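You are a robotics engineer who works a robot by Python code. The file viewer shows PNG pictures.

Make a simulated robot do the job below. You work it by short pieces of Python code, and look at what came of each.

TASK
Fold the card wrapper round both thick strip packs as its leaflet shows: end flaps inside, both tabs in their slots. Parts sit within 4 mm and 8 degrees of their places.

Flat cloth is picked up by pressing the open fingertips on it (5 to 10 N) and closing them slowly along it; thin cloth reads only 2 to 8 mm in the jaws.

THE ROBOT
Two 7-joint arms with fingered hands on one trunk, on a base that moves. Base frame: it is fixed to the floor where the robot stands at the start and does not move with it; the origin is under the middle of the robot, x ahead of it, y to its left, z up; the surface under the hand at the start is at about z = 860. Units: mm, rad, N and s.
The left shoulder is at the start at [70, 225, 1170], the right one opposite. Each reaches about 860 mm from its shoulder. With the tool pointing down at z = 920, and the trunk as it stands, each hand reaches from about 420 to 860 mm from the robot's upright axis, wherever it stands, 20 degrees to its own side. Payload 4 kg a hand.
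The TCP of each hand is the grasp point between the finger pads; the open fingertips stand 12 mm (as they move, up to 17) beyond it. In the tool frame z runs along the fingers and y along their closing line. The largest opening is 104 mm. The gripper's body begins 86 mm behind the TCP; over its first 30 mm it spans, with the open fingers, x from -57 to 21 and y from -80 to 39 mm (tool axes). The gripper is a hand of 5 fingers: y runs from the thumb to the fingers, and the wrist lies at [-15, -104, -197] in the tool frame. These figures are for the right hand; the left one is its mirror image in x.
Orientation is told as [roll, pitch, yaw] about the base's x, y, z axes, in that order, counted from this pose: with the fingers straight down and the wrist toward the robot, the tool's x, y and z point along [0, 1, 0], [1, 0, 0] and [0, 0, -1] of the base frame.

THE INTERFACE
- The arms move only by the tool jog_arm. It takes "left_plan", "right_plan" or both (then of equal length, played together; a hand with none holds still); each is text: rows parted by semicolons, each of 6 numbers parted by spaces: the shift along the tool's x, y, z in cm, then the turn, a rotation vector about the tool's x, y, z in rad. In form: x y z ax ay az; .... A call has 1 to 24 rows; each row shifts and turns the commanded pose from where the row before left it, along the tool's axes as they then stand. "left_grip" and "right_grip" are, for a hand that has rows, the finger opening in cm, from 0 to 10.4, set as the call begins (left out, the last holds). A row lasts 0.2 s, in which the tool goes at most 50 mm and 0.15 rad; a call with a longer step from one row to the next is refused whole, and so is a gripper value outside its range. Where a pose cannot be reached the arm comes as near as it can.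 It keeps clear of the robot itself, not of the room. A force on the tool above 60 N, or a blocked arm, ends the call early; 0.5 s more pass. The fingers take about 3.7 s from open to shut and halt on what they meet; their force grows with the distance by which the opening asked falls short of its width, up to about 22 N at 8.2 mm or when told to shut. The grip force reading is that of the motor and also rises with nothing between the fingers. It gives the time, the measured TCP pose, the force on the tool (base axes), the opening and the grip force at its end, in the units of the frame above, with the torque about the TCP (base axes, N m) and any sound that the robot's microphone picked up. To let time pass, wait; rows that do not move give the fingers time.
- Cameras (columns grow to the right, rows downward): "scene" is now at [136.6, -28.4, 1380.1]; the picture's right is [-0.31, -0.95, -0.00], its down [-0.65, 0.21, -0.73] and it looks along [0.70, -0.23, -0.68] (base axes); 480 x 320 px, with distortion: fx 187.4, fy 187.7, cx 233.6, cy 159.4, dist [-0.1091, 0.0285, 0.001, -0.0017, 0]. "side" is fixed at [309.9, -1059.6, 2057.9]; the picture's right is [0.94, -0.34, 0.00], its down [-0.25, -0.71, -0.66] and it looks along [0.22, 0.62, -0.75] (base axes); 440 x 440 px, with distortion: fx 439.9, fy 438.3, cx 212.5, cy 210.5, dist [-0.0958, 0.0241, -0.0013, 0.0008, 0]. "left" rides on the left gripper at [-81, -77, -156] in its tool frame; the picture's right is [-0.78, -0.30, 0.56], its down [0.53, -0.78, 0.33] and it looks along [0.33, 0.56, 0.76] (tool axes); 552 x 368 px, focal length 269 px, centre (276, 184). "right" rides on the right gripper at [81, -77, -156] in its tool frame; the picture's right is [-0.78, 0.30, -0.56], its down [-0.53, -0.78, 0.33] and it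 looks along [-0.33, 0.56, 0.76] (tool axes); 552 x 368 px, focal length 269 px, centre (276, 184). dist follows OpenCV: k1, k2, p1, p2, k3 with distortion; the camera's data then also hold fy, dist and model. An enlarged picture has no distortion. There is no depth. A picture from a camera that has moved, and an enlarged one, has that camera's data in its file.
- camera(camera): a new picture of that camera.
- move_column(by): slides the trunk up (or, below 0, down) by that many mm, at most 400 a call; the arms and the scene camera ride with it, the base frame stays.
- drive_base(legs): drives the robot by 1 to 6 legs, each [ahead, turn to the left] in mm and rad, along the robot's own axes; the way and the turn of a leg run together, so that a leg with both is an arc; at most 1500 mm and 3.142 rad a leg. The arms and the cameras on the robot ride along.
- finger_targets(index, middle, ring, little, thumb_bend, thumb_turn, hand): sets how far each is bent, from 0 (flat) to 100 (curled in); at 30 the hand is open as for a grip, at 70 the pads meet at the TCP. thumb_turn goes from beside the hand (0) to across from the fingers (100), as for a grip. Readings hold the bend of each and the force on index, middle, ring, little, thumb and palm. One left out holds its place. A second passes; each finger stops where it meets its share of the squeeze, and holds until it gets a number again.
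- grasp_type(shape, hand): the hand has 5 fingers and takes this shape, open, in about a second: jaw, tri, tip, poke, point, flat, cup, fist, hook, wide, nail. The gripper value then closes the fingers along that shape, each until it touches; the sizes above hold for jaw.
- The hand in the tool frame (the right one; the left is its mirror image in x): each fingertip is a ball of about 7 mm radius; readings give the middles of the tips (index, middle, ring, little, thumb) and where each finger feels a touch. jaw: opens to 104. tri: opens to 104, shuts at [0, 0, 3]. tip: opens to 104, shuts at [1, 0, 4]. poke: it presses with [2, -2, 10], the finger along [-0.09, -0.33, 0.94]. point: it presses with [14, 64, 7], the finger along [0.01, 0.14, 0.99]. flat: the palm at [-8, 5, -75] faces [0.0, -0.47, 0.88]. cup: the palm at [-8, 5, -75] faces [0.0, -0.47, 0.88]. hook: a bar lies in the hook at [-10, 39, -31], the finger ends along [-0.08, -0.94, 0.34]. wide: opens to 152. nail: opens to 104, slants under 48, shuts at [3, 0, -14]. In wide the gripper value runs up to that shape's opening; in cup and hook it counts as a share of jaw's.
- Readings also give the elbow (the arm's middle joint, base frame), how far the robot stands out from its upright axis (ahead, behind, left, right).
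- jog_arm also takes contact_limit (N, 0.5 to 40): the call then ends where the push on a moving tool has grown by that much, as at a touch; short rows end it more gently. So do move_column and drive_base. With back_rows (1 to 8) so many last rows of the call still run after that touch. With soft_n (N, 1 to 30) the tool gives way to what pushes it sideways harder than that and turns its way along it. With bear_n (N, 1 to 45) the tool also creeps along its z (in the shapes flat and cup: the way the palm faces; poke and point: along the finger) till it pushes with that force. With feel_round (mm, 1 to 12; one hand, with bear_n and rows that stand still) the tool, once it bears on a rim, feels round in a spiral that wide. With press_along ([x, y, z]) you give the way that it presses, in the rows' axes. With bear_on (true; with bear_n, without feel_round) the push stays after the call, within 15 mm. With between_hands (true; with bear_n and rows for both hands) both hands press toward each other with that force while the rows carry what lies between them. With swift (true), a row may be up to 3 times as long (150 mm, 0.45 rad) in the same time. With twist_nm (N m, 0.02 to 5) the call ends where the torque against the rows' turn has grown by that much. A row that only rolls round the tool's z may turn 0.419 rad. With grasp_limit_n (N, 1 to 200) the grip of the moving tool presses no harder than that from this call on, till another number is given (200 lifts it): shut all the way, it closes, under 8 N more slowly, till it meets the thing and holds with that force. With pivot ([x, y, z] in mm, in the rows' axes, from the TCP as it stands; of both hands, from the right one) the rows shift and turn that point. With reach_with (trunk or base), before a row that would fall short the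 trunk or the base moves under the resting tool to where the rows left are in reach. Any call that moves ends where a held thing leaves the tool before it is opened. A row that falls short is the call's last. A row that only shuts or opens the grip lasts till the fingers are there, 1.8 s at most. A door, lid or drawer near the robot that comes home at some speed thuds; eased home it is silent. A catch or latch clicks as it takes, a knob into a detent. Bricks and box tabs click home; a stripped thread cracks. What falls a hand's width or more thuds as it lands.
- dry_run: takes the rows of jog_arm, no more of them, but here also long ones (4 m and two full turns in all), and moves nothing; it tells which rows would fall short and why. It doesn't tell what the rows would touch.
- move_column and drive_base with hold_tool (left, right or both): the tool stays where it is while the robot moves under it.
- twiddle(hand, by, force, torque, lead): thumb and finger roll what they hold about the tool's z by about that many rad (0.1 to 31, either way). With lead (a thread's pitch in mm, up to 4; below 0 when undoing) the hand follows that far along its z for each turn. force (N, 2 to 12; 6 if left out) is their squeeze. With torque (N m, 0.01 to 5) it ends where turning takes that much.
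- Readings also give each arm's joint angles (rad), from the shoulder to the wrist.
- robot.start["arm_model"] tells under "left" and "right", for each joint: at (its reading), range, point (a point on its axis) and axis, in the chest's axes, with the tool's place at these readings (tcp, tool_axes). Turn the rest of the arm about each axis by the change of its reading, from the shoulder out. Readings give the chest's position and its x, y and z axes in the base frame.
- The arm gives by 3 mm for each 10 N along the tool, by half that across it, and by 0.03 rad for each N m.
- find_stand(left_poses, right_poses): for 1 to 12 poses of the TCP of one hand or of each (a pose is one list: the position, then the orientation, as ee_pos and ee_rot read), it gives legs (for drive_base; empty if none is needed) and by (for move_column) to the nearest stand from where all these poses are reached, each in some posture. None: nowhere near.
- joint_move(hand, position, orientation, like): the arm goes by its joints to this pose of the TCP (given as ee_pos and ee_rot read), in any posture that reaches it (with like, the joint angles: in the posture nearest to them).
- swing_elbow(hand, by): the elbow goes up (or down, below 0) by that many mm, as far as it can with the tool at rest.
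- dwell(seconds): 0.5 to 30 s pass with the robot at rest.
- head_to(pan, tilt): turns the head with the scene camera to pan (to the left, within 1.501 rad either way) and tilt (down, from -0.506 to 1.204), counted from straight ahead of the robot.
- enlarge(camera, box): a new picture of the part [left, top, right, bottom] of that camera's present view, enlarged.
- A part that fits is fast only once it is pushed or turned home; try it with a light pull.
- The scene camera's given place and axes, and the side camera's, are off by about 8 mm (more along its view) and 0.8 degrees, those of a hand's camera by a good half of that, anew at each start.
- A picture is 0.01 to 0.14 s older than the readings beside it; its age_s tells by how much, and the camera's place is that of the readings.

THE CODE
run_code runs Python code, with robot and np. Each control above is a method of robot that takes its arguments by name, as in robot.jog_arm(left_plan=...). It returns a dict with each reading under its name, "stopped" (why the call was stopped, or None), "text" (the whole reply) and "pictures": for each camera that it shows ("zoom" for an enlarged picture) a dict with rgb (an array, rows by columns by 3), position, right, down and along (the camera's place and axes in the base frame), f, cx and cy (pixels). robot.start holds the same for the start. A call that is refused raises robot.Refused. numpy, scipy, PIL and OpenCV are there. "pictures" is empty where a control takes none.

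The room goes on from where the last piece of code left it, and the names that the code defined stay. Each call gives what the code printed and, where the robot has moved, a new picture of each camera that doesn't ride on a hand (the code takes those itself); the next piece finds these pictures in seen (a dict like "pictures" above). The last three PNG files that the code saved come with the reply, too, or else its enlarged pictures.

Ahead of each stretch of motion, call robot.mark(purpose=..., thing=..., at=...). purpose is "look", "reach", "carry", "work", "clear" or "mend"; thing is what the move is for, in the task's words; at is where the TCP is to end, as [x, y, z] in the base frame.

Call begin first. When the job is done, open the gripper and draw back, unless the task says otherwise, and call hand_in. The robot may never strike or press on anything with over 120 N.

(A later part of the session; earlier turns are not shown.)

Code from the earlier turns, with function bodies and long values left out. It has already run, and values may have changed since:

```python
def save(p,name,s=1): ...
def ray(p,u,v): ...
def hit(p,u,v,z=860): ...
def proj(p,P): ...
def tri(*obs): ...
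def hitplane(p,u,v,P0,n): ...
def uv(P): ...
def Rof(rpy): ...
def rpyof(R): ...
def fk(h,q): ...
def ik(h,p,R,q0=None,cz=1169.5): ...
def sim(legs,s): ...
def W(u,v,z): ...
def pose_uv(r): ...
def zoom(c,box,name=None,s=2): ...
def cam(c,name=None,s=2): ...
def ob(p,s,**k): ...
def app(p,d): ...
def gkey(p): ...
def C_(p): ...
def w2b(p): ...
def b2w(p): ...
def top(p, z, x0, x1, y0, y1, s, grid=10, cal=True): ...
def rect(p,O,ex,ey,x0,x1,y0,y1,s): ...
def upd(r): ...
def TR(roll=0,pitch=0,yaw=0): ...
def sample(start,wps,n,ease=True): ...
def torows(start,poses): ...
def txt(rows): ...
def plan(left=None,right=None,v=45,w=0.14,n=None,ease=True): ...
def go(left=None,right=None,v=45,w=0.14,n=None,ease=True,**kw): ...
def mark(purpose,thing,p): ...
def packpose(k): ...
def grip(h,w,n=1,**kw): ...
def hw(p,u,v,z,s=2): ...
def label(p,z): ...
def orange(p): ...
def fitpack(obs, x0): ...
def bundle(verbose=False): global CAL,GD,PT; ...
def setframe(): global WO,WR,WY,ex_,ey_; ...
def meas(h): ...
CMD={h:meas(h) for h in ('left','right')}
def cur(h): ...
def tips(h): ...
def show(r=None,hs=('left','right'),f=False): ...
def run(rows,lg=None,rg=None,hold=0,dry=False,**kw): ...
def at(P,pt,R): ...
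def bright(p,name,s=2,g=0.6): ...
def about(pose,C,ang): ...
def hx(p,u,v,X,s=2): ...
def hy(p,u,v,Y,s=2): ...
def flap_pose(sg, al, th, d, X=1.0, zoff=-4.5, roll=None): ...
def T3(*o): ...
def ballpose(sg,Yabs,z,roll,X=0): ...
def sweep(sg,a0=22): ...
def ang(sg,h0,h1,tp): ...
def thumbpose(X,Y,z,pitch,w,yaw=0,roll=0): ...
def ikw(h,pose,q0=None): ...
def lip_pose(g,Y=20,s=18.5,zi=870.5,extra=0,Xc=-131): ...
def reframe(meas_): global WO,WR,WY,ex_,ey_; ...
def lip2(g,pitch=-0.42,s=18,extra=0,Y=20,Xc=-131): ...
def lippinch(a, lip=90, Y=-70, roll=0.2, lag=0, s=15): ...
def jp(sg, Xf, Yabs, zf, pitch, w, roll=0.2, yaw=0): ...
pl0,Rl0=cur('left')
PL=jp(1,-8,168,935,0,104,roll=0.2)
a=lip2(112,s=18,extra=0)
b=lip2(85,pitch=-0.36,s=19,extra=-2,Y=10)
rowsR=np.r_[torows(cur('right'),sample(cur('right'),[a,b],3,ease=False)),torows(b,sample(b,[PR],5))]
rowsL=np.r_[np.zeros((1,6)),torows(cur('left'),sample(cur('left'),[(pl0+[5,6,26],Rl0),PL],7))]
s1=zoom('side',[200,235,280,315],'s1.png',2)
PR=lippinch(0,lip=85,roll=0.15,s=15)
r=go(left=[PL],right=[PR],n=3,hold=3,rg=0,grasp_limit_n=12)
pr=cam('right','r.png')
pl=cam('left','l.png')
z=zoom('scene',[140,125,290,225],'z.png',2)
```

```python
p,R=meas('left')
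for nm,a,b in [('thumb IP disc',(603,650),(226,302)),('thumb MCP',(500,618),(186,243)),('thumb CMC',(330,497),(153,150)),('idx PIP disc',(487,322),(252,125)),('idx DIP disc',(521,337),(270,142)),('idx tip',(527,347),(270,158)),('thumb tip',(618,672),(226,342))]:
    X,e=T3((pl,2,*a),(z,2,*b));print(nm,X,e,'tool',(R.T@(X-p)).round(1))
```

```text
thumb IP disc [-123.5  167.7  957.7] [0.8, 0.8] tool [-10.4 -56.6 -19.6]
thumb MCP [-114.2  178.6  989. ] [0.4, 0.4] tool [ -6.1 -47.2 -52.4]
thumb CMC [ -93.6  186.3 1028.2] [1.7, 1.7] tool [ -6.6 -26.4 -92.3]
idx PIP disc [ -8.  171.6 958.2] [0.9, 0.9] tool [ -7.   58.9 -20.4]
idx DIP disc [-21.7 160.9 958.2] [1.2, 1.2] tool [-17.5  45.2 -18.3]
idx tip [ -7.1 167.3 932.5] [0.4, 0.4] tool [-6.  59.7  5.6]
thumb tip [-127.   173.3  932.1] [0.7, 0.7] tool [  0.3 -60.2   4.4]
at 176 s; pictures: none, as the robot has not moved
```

```python
wps=[lippinch(a,lip=85,Y=-69,roll=0.15+0.13*a/47,lag=5*a/47,s=15) for a in (8,16,24,32,40,47)]
mark('work','cover',wps[-1][0])
go(right=wps,n=9,dry=True)
r=go(right=wps,n=9); show(r,f=True)
pl=cam('left','l.png'); z=zoom('scene',[140,125,290,225],'z.png',2); s2=zoom('side',[205,245,315,355],'s2.png',2)
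```

```text
every row is in reach
right fingertips at the last pose, as now bent (base frame): [[703.0, -385.0, 938.0], [680.0, -354.0, 988.0], [683.0, -336.0, 991.0], [685.0, -323.0, 994.0], [712.0, -384.0, 945.0]]
t 179.2 stopped None {'right_touch': [[2.3, 1.8, 3.2], None, None, None, [0.0, 0.2, 3.4]]}
left p [-66.8 174.  936.5] cmd [-67.  174.4 937. ] rpy [-0.205 -0.003  0.004] F [-0.8   0.58  0.  ] T [-0.04 -0.02 -0.03] w 95.6 gf 0.0 [0.1, 0.1, 0.0, 0.0, 0.0, 0.1] q [1.524, 1.065, -1.669, 2.194, -2.272, 1.119, -1.689]
  tips tool [[-5.6, 58.7, 2.5], [10.6, 58.8, 4.0], [26.8, 59.6, 0.3], [42.5, 57.5, -19.3], [-0.7, -59.8, 0.5]] bend [31.0, 30.0, 30.0, 31.0, 35.0, 97.0] 
  tips w [[-8.0, 168.3, 935.4], [-8.0, 183.8, 930.6], [-7.2, 200.4, 930.9], [-9.4, 219.8, 946.9], [-126.5, 173.0, 936.0]] elbow [-302.01  505.4  1161.8 ]
right p [-88.6 -70.6 943.3] cmd [-88.2 -69.9 944.3] rpy [0.279 0.648 0.001] F [-2.12 -1.35  0.6 ] T [-0.07  0.04  0.03] w 0.0 gf 11.8 [10.4, 0.0, 0.1, 0.1, 11.8, 0.0] q [1.105, 0.424, -0.932, 1.593, 1.255, -1.792, 1.073]
  tips tool [[2.5, 5.8, 3.9], [-7.4, -2.6, -58.0], [-24.7, -3.9, -65.4], [-37.6, -6.0, -71.2], [0.2, -5.8, 3.3]] bend [70.0, 100.0, 100.0, 100.0, 70.0, 100.0] 
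  tips w [[-85.9, -67.1, 937.4], [-58.3, -93.7, 987.7], [-57.9, -112.3, 990.4], [-58.3, -126.3, 993.2], [-95.1, -69.5, 944.3]] elbow [-262.68 -348.57 1042.4 ]
  touch w [[-88.7, -67.5, 940.3], None, None, None, [-90.4, -69.7, 940.6]]
at 182 s; pictures: scene, side, l.png, z.png, s2.png
```

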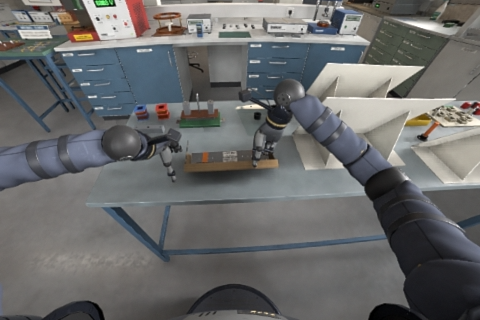

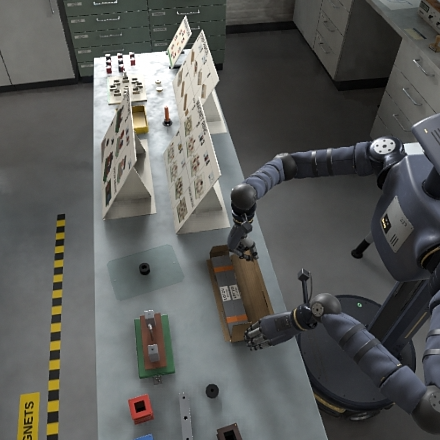

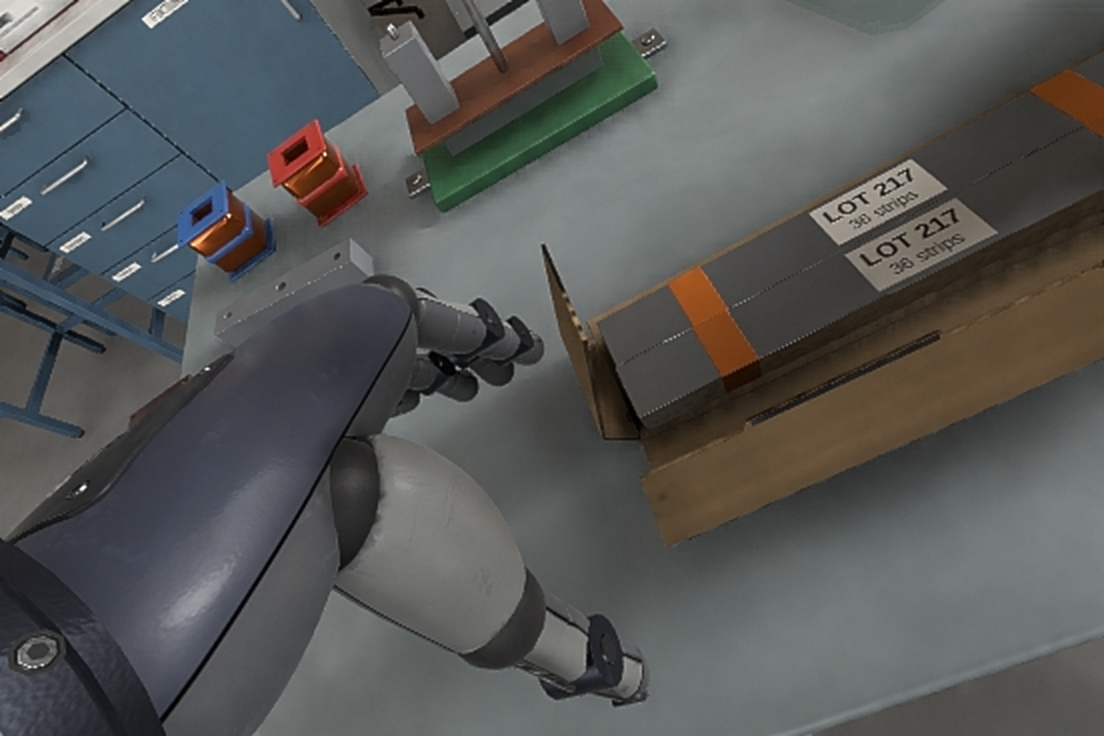

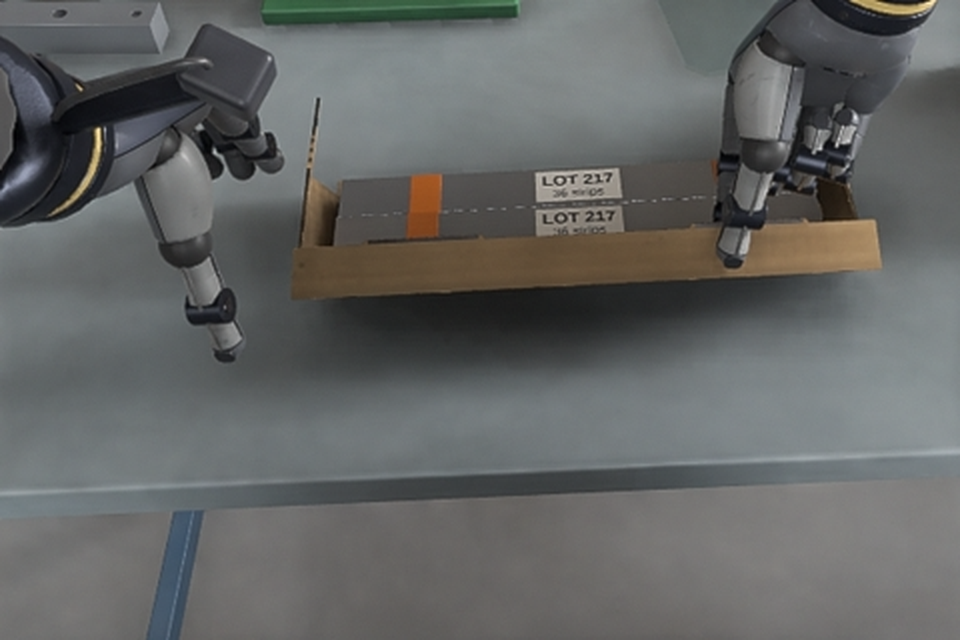

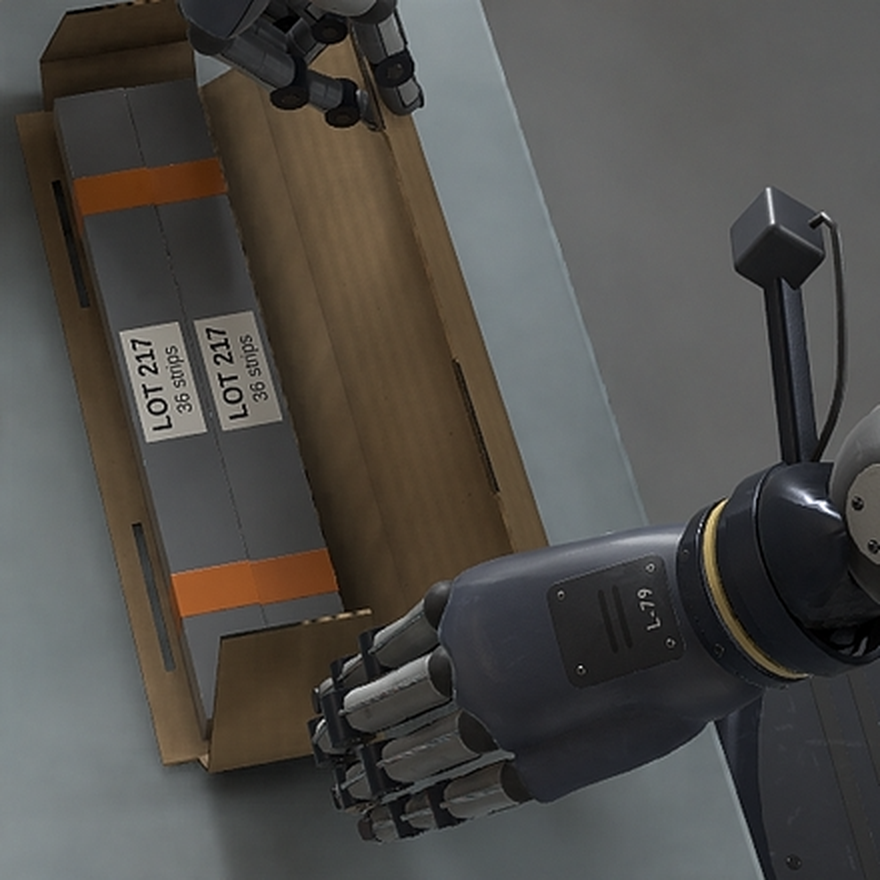

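```python
print('crease L',T3((pl,2,671,545),(z,2,292,298)),'lip end',T3((pl,2,641,478),(z,2,294,250)))
wps=[jp(1,X,Y,zz,0,104,roll=0.2) for X,Y,zz in [(-8,153,934),(-8,133,931),(-8,117,924),(-6,107,914),(-3,102.5,904),(0,101,899)]]
mark('work','left end flap',wps[-1][0])
go(left=wps,n=9,dry=True)
r=go(left=wps,n=9); show(r,f=True)
pl=cam('left','l.png'); z=zoom('scene',[140,125,290,225],'z.png',2); s2=zoom('side',[205,245,315,355],'s2.png',2)
```

```text
crease L (array([-100.7,  145. ,  931.7]), [0.5, 0.5]) lip end (array([-82.8, 143.3, 946.4]), [0.7, 0.7])
every row is in reach
left fingertips at the last pose, as now bent (base frame): [[594.0, -537.0, 898.0], [590.0, -553.0, 894.0], [586.0, -569.0, 894.0], [586.0, -589.0, 910.0], [709.0, -561.0, 898.0]]
t 184.8 stopped None {'left_touch': [None, [15.2, 62.3, 11.7], None, None, None], 'right_touch': [[2.3, 1.7, 2.6], None, None, None, [0.1, -0.9, 3.4]]}
left p [-58.8 104.9 900.9] cmd [-59.  106.8 901.1] rpy [-0.203 -0.005  0.004] F [0.58 0.19 0.  ] T [ 0.01 -0.04  0.01] w 95.6 gf 0.1 [0.1, 0.8, 0.0, 0.1, 0.0, 0.0] q [1.464, 0.831, -1.709, 2.105, -2.4, 1.169, -1.518]
  tips tool [[-5.6, 58.7, 2.5], [10.6, 58.8, 4.0], [26.8, 59.6, 0.3], [42.5, 57.5, -19.3], [-0.7, -59.8, 0.5]] bend [31.0, 30.0, 30.0, 31.0, 35.0, 97.0] 
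  tips w [[-0.1, 99.1, 899.9], [-0.0, 114.7, 895.1], [0.7, 131.3, 895.5], [-1.6, 150.6, 911.5], [-118.6, 103.9, 900.3]] elbow [-248.19  457.13 1140.4 ]
  touch w [None, [3.5, 117.7, 886.7], None, None, None]
right p [-88.8 -70.7 943.3] cmd [-88.2 -69.9 944.3] rpy [ 0.282  0.648 -0.   ] F [-2.54 -0.6   0.9 ] T [-0.02 -0.01  0.04] w 0.0 gf 12.2 [10.7, 0.0, 0.0, 0.0, 12.2, 0.1] q [1.107, 0.426, -0.93, 1.595, 1.257, -1.792, 1.077]
  tips tool [[2.5, 5.8, 3.9], [-7.4, -2.6, -58.0], [-24.7, -3.9, -65.4], [-37.6, -6.0, -71.2], [0.0, -5.7, 2.8]] bend [70.0, 100.0, 100.0, 100.0, 70.0, 100.0] 
  tips w [[-86.0, -67.2, 937.4], [-58.5, -94.0, 987.6], [-58.2, -112.7, 990.3], [-58.7, -126.7, 993.1], [-95.0, -70.0, 944.6]] elbow [-258.43 -346.58 1040.8 ]
  touch w [[-88.6, -67.8, 940.8], None, None, None, [-91.5, -69.7, 941.3]]
at 187 s; pictures: scene, side, l.png, z.png, s2.png
```

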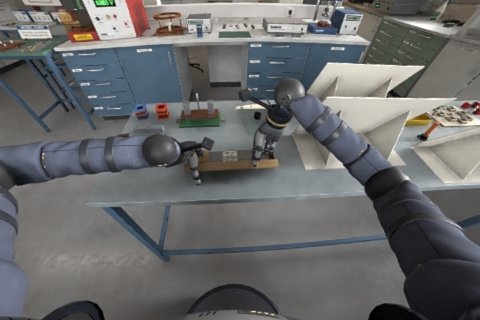

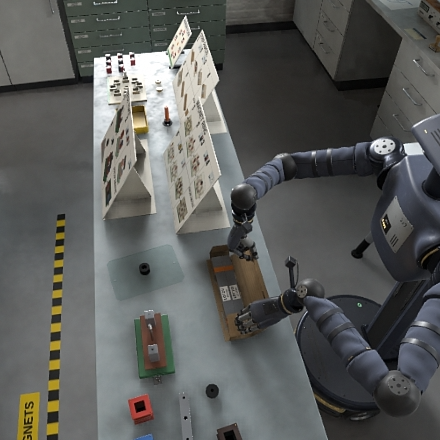

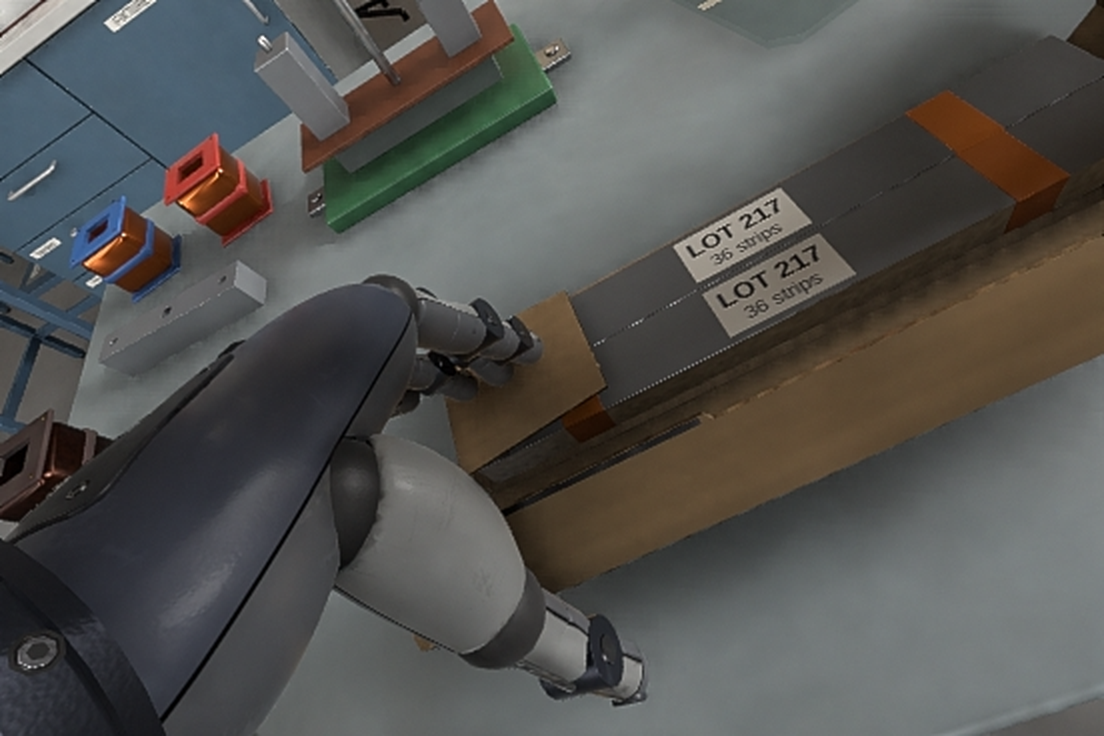

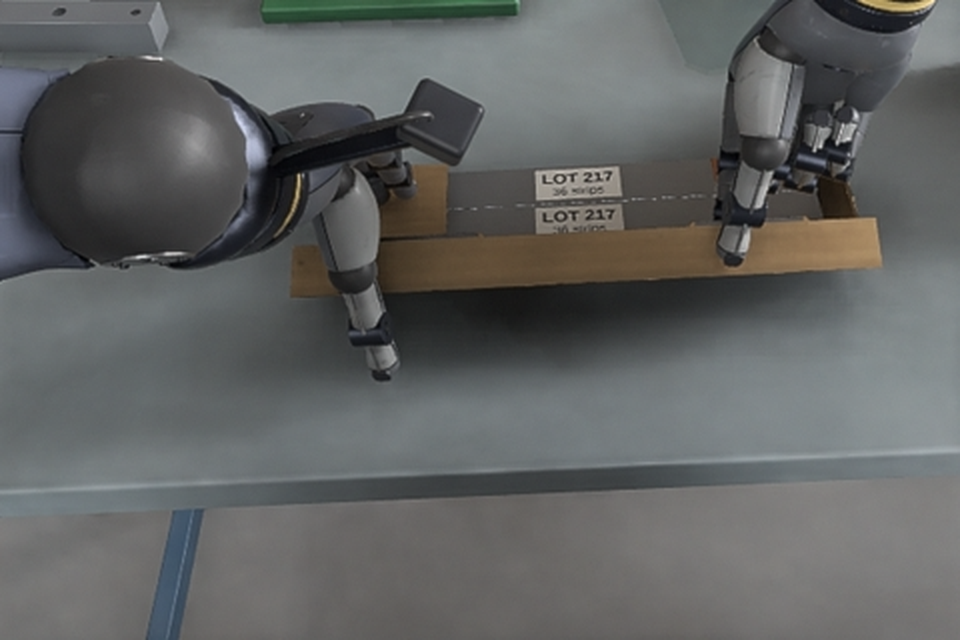

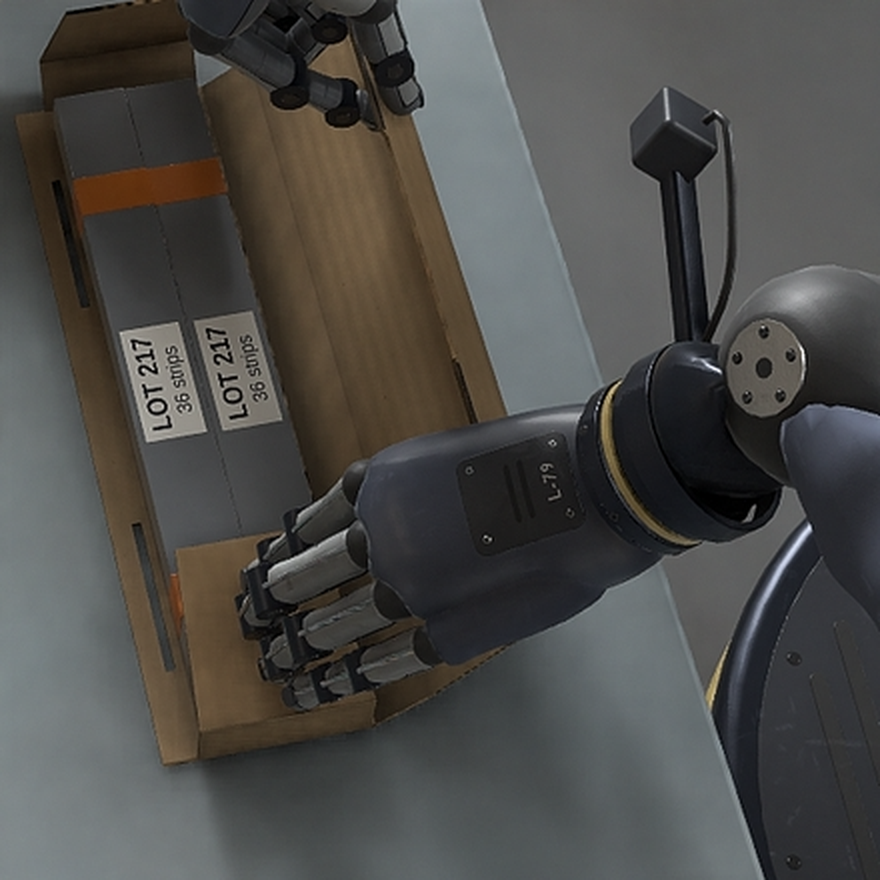

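```python
PR=jp(-1,-8,166,933,0,104,roll=0.2)
pL,RL=cur('left'); pR,RR=cur('right')
mark('clear','cover lip',pR)
r=run({'left':np.r_[torows(cur('left'),[(pL+[4.5,0,0],RL)]),np.zeros((2,6))],'right':np.zeros((3,6))},rg=26,grasp_limit_n=200); show(r,f=True)
z=zoom('scene',[140,125,290,225],'z.png',2)
if r['right_grip_width']>8:
    pR,RR=cur('right')
    wps=[(pR-RR[:,2]*12+[0,-6,0],TR(0.28,0.6,0)),(np.array([-79,-135,957.]),TR(0.24,0.3,0)),PR]
    mark('reach','right end flap',PR[0])
    go(right=wps,n=7,dry=True)
    r=go(right=wps,n=7); show(r,f=True)
    z=zoom('scene',[160,125,310,225],'z2.png',2); pr=cam('right','r.png')
```

```text
t 189.8 stopped None {'left_mean force': [4.35, -1.65, 3.81], 'left_touch': [None, [14.4, 61.9, 11.2], None, None, [-2.0, -42.3, -30.4]], 'right_mean force': [-0.02, 0.04, 0.09]}
left p [-57.2 107.2 903.4] cmd [-54.5 106.8 901.1] rpy [-0.198 -0.007  0.004] F [-6.4   1.42  5.5 ] T [-0.02 -0.04 -0.03] w 101.6 gf 0.0 [0.0, 0.5, 0.1, 0.0, 7.0, 0.1] q [1.468, 0.826, -1.707, 2.094, -2.395, 1.169, -1.529]
  tips tool [[-5.6, 58.7, 2.5], [10.6, 58.8, 4.0], [26.8, 59.6, 0.3], [42.5, 57.5, -19.3], [-0.7, -59.8, 0.5]] bend [31.0, 30.0, 30.0, 31.0, 29.0, 97.0] 
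  tips w [[1.6, 101.4, 902.5], [1.6, 117.0, 897.8], [2.4, 133.6, 898.3], [0.1, 152.9, 914.4], [-117.0, 106.2, 902.6]] elbow [-246.43  455.58 1140.3 ]
  touch w [None, [4.8, 119.3, 890.0], None, None, [-99.7, 111.1, 933.3]]
right p [-88.2 -69.5 942.4] cmd [-88.2 -69.8 943.7] rpy [ 0.283  0.645 -0.   ] F [-0.07 -0.21 -0.1 ] T [-0.    0.02  0.01] w 25.1 gf 0.1 [0.0, 0.0, 0.0, 0.1, 0.0, 0.0] q [1.105, 0.424, -0.932, 1.592, 1.253, -1.789, 1.073]
  tips tool [[-1.1, 20.0, 4.0], [-9.2, -3.9, -46.7], [-25.8, -7.0, -56.0], [-36.5, -7.6, -62.8], [0.1, -20.8, 2.9]] bend [59.0, 93.0, 95.0, 96.0, 60.0, 100.0] 
  tips w [[-74.7, -69.5, 927.1], [-65.9, -91.4, 978.5], [-65.8, -109.9, 983.8], [-64.2, -122.1, 987.0], [-106.5, -68.6, 952.7]] elbow [-258.43 -346.58 1040.8 ]
every row is in reach
right fingertips at the last pose, as now bent (base frame): [[681.0, -275.0, 931.0], [708.0, -260.0, 979.0], [714.0, -244.0, 985.0], [717.0, -231.0, 989.0], [722.0, -282.0, 932.0]]
t 191.7 stopped None {'left_touch': [None, [16.3, 62.1, 11.5], None, None, [-1.6, -43.3, -32.6]]}
left p [-54.7 106.6 901.2] cmd [-54.5 106.8 901.1] rpy [-0.194 -0.008  0.003] F [-3.14  0.62  2.8 ] T [-0.01 -0.06 -0.01] w 93.7 gf 0.1 [0.1, 0.7, 0.0, 0.0, 3.6, 0.0] q [1.466, 0.824, -1.709, 2.091, -2.398, 1.169, -1.527]
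  tips tool [[-5.6, 58.7, 2.5], [10.7, 59.8, 4.7], [26.8, 59.6, 0.3], [42.5, 57.5, -19.3], [-0.2, -55.5, 2.2]] bend [31.0, 30.0, 30.0, 31.0, 37.0, 97.0] 
  tips w [[4.0, 100.8, 900.3], [5.1, 116.3, 895.0], [4.8, 133.0, 896.2], [2.5, 152.2, 912.4], [-110.2, 105.8, 898.6]] elbow [-246.43  455.58 1140.3 ]
  touch w [None, [7.4, 120.5, 887.3], None, None, [-98.3, 111.2, 933.1]]
right p [ -64.3 -173.3  935.3] cmd [ -66.2 -172.8  935.3] rpy [ 0.201 -0.003 -0.003] F [ 0.08  0.11 -0.3 ] T [ 0.   -0.01 -0.02] w 25.2 gf 0.1 [0.0, 0.0, 0.1, 0.0, 0.1, 0.1] q [0.878, 0.836, -0.859, 2.059, 0.826, -1.365, 0.972]
  tips tool [[-1.1, 20.0, 4.0], [-9.2, -3.9, -46.7], [-25.8, -7.0, -56.0], [-36.5, -7.6, -62.8], [0.1, -20.8, 2.9]] bend [59.0, 93.0, 95.0, 96.0, 60.0, 100.0] 
  tips w [[-44.3, -173.6, 931.2], [-68.4, -191.6, 979.2], [-71.5, -209.7, 985.0], [-72.2, -221.5, 989.5], [-85.1, -172.5, 932.4]] elbow [-361.76 -453.57 1029.8 ]
at 193 s; pictures: scene, side, z.png, z2.png, r.png
```

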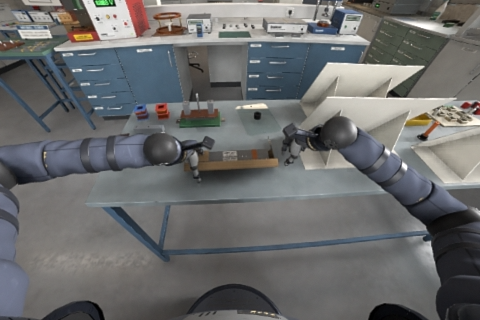

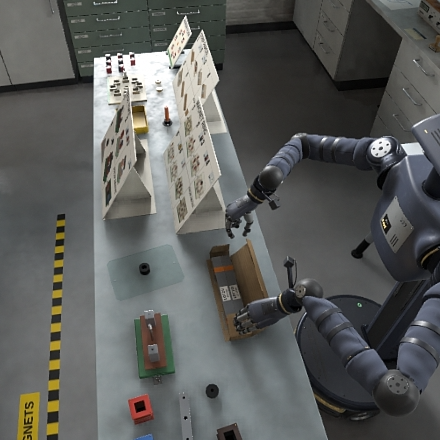

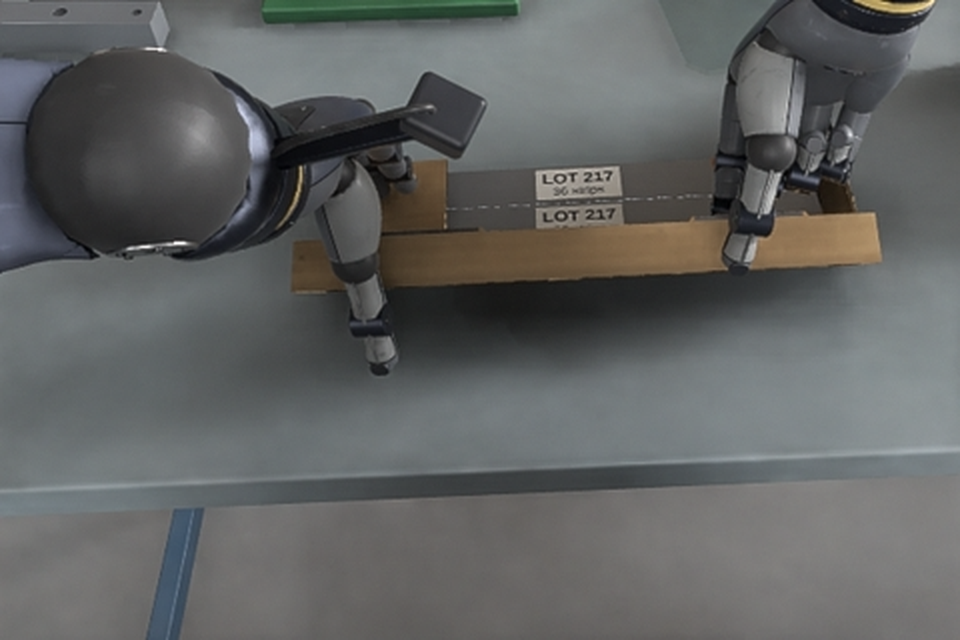

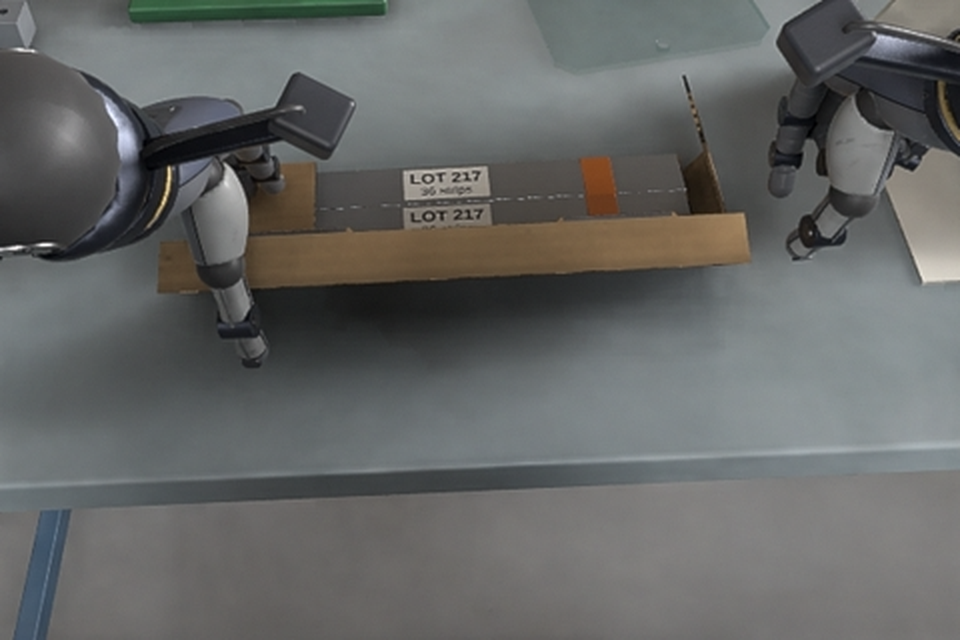

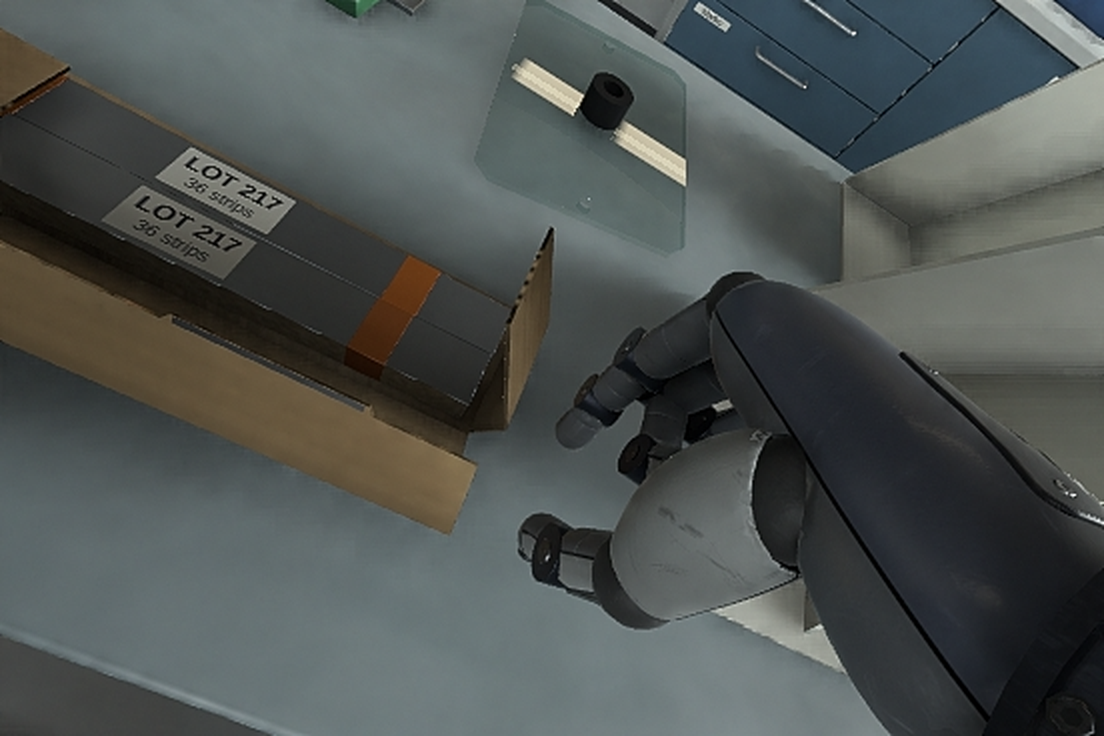

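```python
r=upd(robot.grasp_type(shape='jaw',hand='right')); show(r,['right'],f=True)
wps=[jp(-1,X,Y,zz,0,104,roll=0.2) for X,Y,zz in [(-8,147,933),(-8,132,930.5),(-7,117,924),(-5,107,914),(-2,102.5,904),(2,101.5,899)]]
mark('work','right end flap',wps[-1][0])
if r['right_grip_width']>85:
    go(right=wps,n=9,dry=True)
    r=go(right=wps,n=9); show(r,f=True)
pr=cam('right','r.png'); z=zoom('scene',[155,125,305,225],'z.png',2); s2=zoom('side',[200,240,310,350],'s2.png',2)
```

```text
t 196.3 stopped None {'left_touch': [None, [14.8, 62.2, 10.7], None, None, [-1.9, -43.2, -32.8]]}
right p [ -65.2 -173.8  935.1] cmd [ -66.2 -172.8  935.3] rpy [ 0.201 -0.002 -0.003] F [-0.03  0.2  -0.2 ] T [-0.    0.01  0.02] w 99.5 gf 0.0 [0.1, 0.0, 0.0, 0.0, 0.1, 0.1] q [0.878, 0.836, -0.859, 2.058, 0.827, -1.365, 0.972]
  tips tool [[6.0, 58.6, 2.9], [-12.3, 56.6, 4.3], [-28.0, 53.2, 2.4], [-42.5, 48.6, -15.2], [0.2, -57.2, 2.6]] bend [31.0, 33.0, 35.0, 41.0, 33.0, 98.0] 
  tips w [[-6.6, -167.6, 933.6], [-8.6, -185.2, 928.5], [-12.1, -200.9, 927.3], [-16.8, -218.7, 941.6], [-122.4, -172.9, 932.5]] elbow [-361.76 -453.57 1029.8 ]
every row is in reach
right fingertips at the last pose, as now bent (base frame): [[623.0, -338.0, 899.0], [626.0, -321.0, 895.0], [627.0, -304.0, 894.0], [635.0, -287.0, 910.0], [740.0, -350.0, 899.0]]
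t 199.4 stopped None {'left_touch': [None, [14.3, 61.8, 12.0], None, None, [-2.3, -42.3, -33.2]], 'right_touch': [None, [-15.2, 62.6, 10.8], None, None, [1.9, -40.1, -33.2]]}
left p [-55.4 106.9 901.9] cmd [-54.5 106.8 901.1] rpy [-0.194 -0.008  0.003] F [-2.77 -0.44  2.4 ] T [ 0.05 -0.09 -0.01] w 94.7 gf 0.1 [0.0, 0.8, 0.0, 0.0, 3.1, 0.1] q [1.464, 0.822, -1.71, 2.091, -2.402, 1.168, -1.527]
  tips tool [[-5.6, 58.7, 2.5], [10.3, 59.0, 4.3], [26.8, 59.6, 0.3], [42.5, 57.5, -19.3], [0.2, -56.9, 1.8]] bend [31.0, 30.0, 30.0, 31.0, 36.0, 97.0] 
  tips w [[3.3, 101.1, 901.0], [3.6, 116.3, 896.2], [4.2, 133.3, 896.9], [1.9, 152.5, 913.1], [-112.3, 106.6, 899.6]] elbow [-240.52  452.78 1142.3 ]
  touch w [None, [6.5, 118.8, 887.9], None, None, [-98.0, 110.9, 934.6]]
right p [ -56.5 -109.3  900.6] cmd [ -57.  -108.1  901.2] rpy [ 0.201 -0.003 -0.003] F [-0.46  0.33  2.3 ] T [-0.02 -0.01 -0.01] w 101.7 gf 0.0 [0.0, 0.9, 0.1, 0.0, 1.3, 0.0] q [0.874, 0.656, -0.974, 2.002, 0.656, -1.391, 1.07]
  tips tool [[5.8, 59.0, 3.2], [-11.4, 59.5, 4.4], [-28.1, 60.0, 1.8], [-43.0, 57.4, -19.6], [0.2, -60.1, 0.5]] bend [30.0, 30.0, 30.0, 30.0, 30.0, 97.0] 
  tips w [[2.6, -103.2, 898.8], [3.0, -119.8, 894.2], [3.5, -136.7, 893.4], [0.7, -155.6, 911.4], [-116.6, -108.8, 900.0]] elbow [-332.57 -409.05 1002.3 ]
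  touch w [None, [6.1, -122.3, 887.2], None, None, [-96.7, -114.0, 933.4]]
at 202 s; pictures: scene, side, r.png, z.png, s2.png
```

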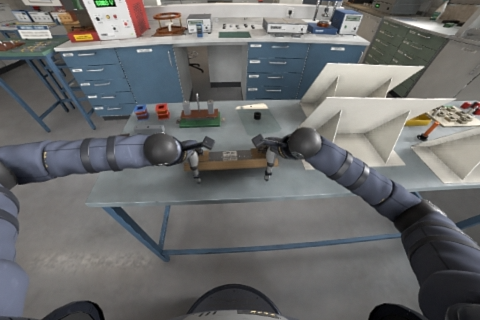

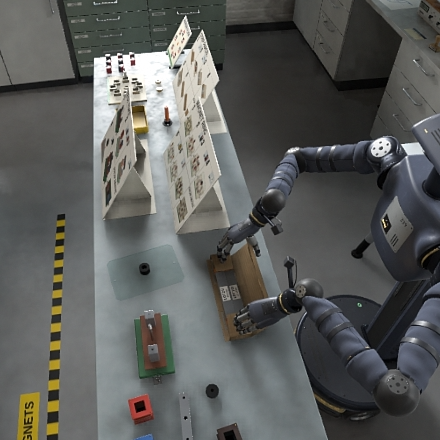

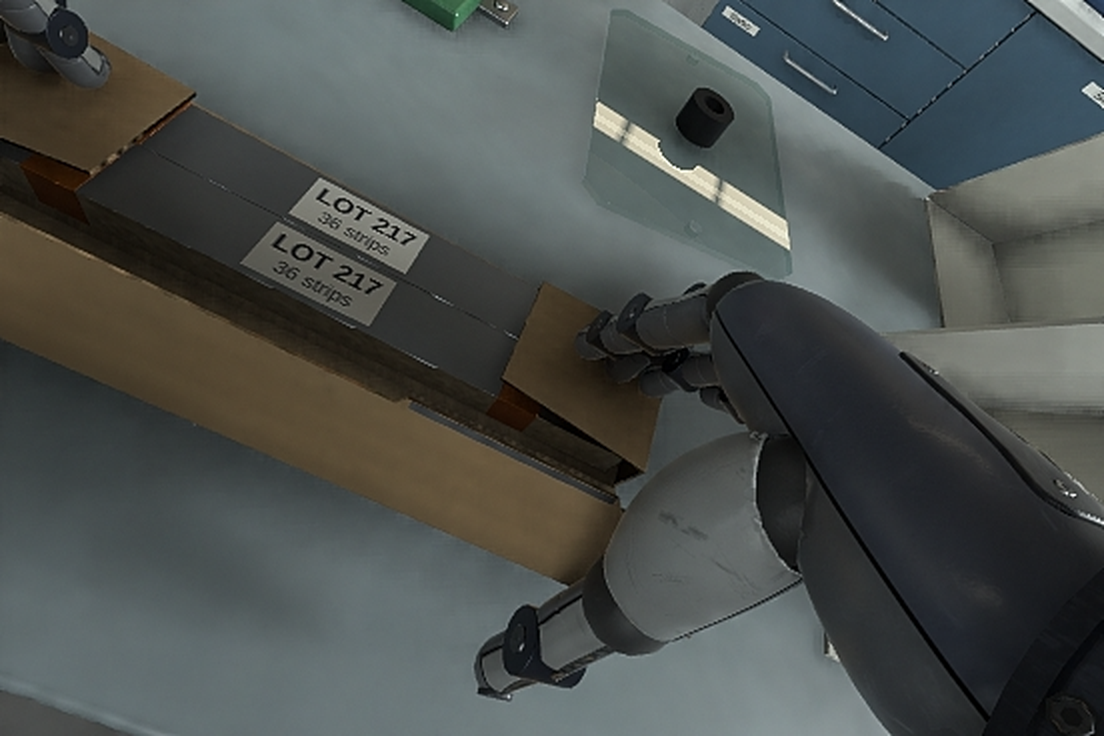

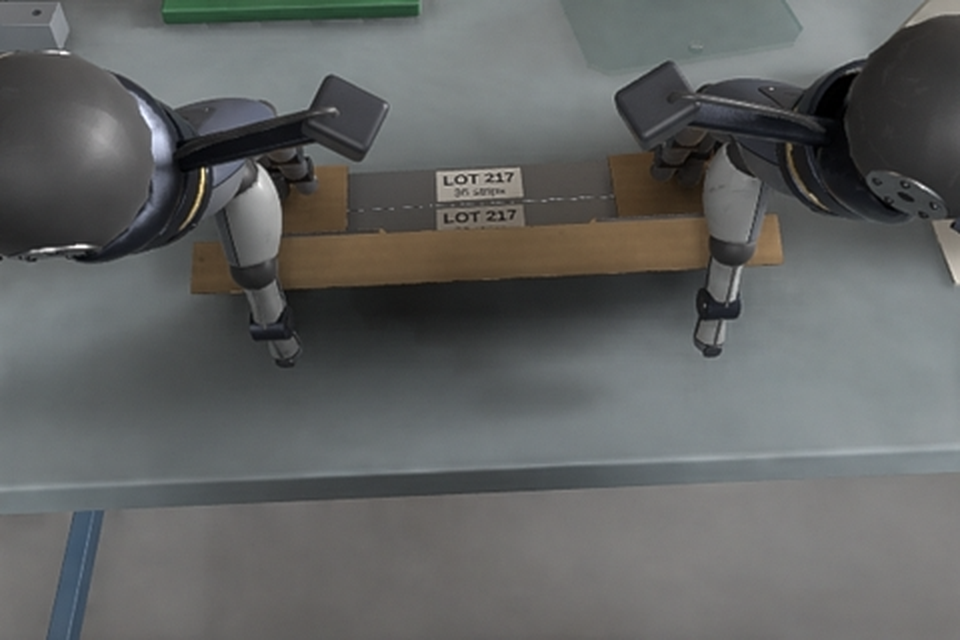

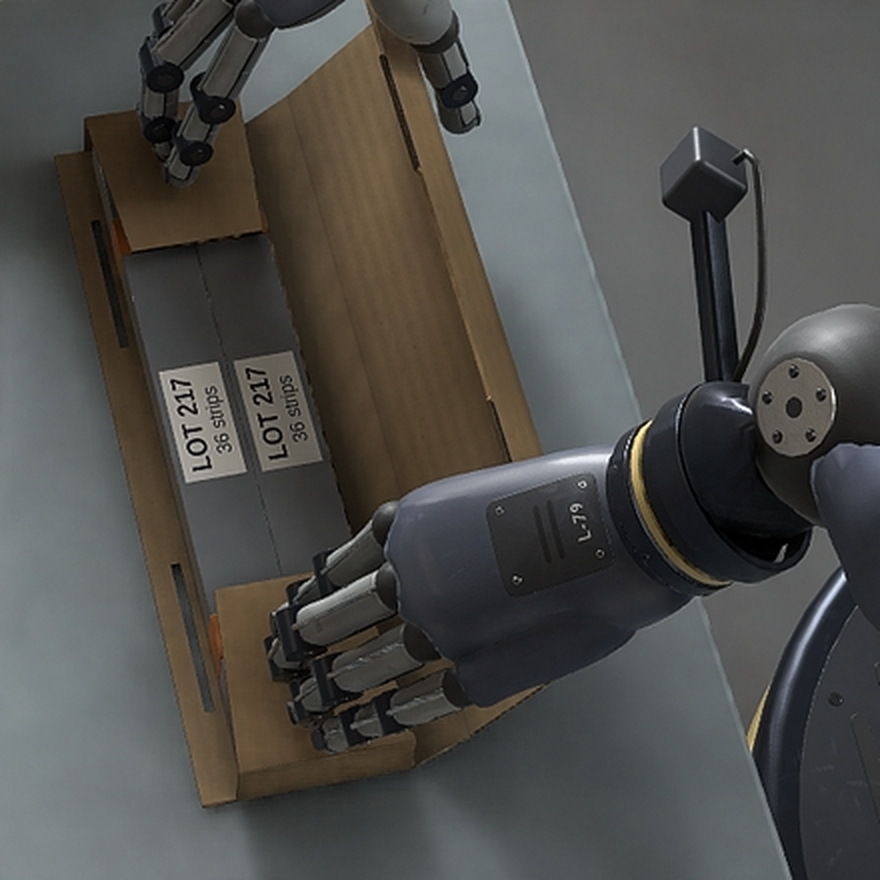

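```python
p,R=meas('right')
for nm,a,b in [('MCP',(735,295),(255,15)),('PIP',(634,316),(220,108)),('DIP',(595,333),(198,153)),('tip',(590,347),(180,172)),('tIP',(520,640),(460,90)),('tMCP',(635,605),(430,30))]:
    X,e=T3((pr,2,*a),(s2,2,*b));print(nm,X,e,'tool',(R.T@(X-p)).round(1))
def both(seq,Y=101.5,roll=0.2):
    return dict(left=[jp(1,X,Y,zz,pt,w,roll=roll) for X,zz,pt,w in seq],right=[jp(-1,X,Y,zz,pt,w,roll=roll) for X,zz,pt,w in seq])
B=both([(9,898.5,0.2,84)])
mark('work','cover',B['right'][-1][0])
r=go(**B,n=3,ease=False,lg=84,rg=84); show(r,f=True)
pr=cam('right','r.png'); z=zoom('scene',[155,125,305,225],'z.png',2); s2=zoom('side',[200,240,310,350],'s2.png',2)
```

```text
MCP [ -28.  -112.6  981.7] [1.4, 1.4] tool [ 13.1  28.7 -80. ]
PIP [ -12.7 -102.1  940.3] [0.1, 0.1] tool [ 15.1  43.9 -37.3]
DIP [ -4.3 -99.6 913.8] [0.6, 0.6] tool [ 12.3  52.2 -10.8]
tip [   2.  -104.   896.5] [0.2, 0.2] tool [ 4.6 58.4  5.3]
tIP [-112.2 -101.9  926.4] [0.1, 0.1] tool [ 12.3 -55.7 -24. ]
tMCP [-100.9 -115.4  953.1] [0.8, 0.8] tool [  4.4 -44.2 -52.8]
t 203.4 stopped None {'left_touch': [None, [14.1, 49.5, 11.7], None, None, [-2.2, -31.8, -36.6]], 'right_touch': [None, [-15.4, 50.9, 12.7], None, None, [1.9, -31.8, -35.5]]}
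left p [-39.6 107.8 909.7] cmd [-38.6 108.1 910.4] rpy [-0.201  0.19   0.004] F [-0.89 -0.14  2.2 ] T [ 0.01 -0.06  0.01] w 82.8 gf 12.0 [0.1, 0.7, 0.0, 0.0, 1.8, 0.0] q [1.52, 0.777, -1.672, 1.904, -2.051, 1.154, -1.74]
  tips tool [[-6.0, 40.3, 4.9], [11.2, 49.0, 3.2], [27.4, 45.2, -0.9], [43.3, 47.8, -13.8], [-0.7, -39.7, 5.1]] bend [44.0, 38.0, 40.0, 40.0, 37.0, 99.0] 
  tips w [[-0.7, 101.0, 898.6], [7.4, 118.3, 895.2], [3.8, 134.9, 896.7], [8.1, 153.1, 905.5], [-79.5, 105.9, 912.4]] elbow [-231.38  441.77 1153.3 ]
  touch w [None, [6.2, 119.4, 886.3], None, None, [-64.0, 112.8, 951.4]]
right p [ -39.  -108.4  910.8] cmd [ -38.7 -108.2  910.5] rpy [ 0.196  0.202 -0.002] F [-0.3  -0.05  1.2 ] T [-0.03 -0.06 -0.01] w 84.0 gf 10.1 [0.0, 0.7, 0.0, 0.1, 0.6, 0.1] q [0.991, 0.559, -0.949, 1.785, 0.878, -1.513, 0.965]
  tips tool [[5.6, 44.0, 5.0], [-10.9, 49.9, 4.6], [-26.9, 46.5, -0.7], [-42.9, 48.3, -15.0], [0.5, -37.3, 3.8]] bend [41.0, 37.0, 39.0, 40.0, 40.0, 99.0] 
  tips w [[3.3, -102.0, 898.2], [8.5, -118.3, 894.3], [5.6, -135.0, 897.0], [9.5, -153.5, 907.3], [-76.3, -107.1, 914.7]] elbow [-295.8  -382.98 1018.3 ]
  touch w [None, [7.7, -121.1, 885.4], None, None, [-63.1, -113.4, 951.7]]
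at 204 s; pictures: scene, side, r.png, z.png, s2.png
```

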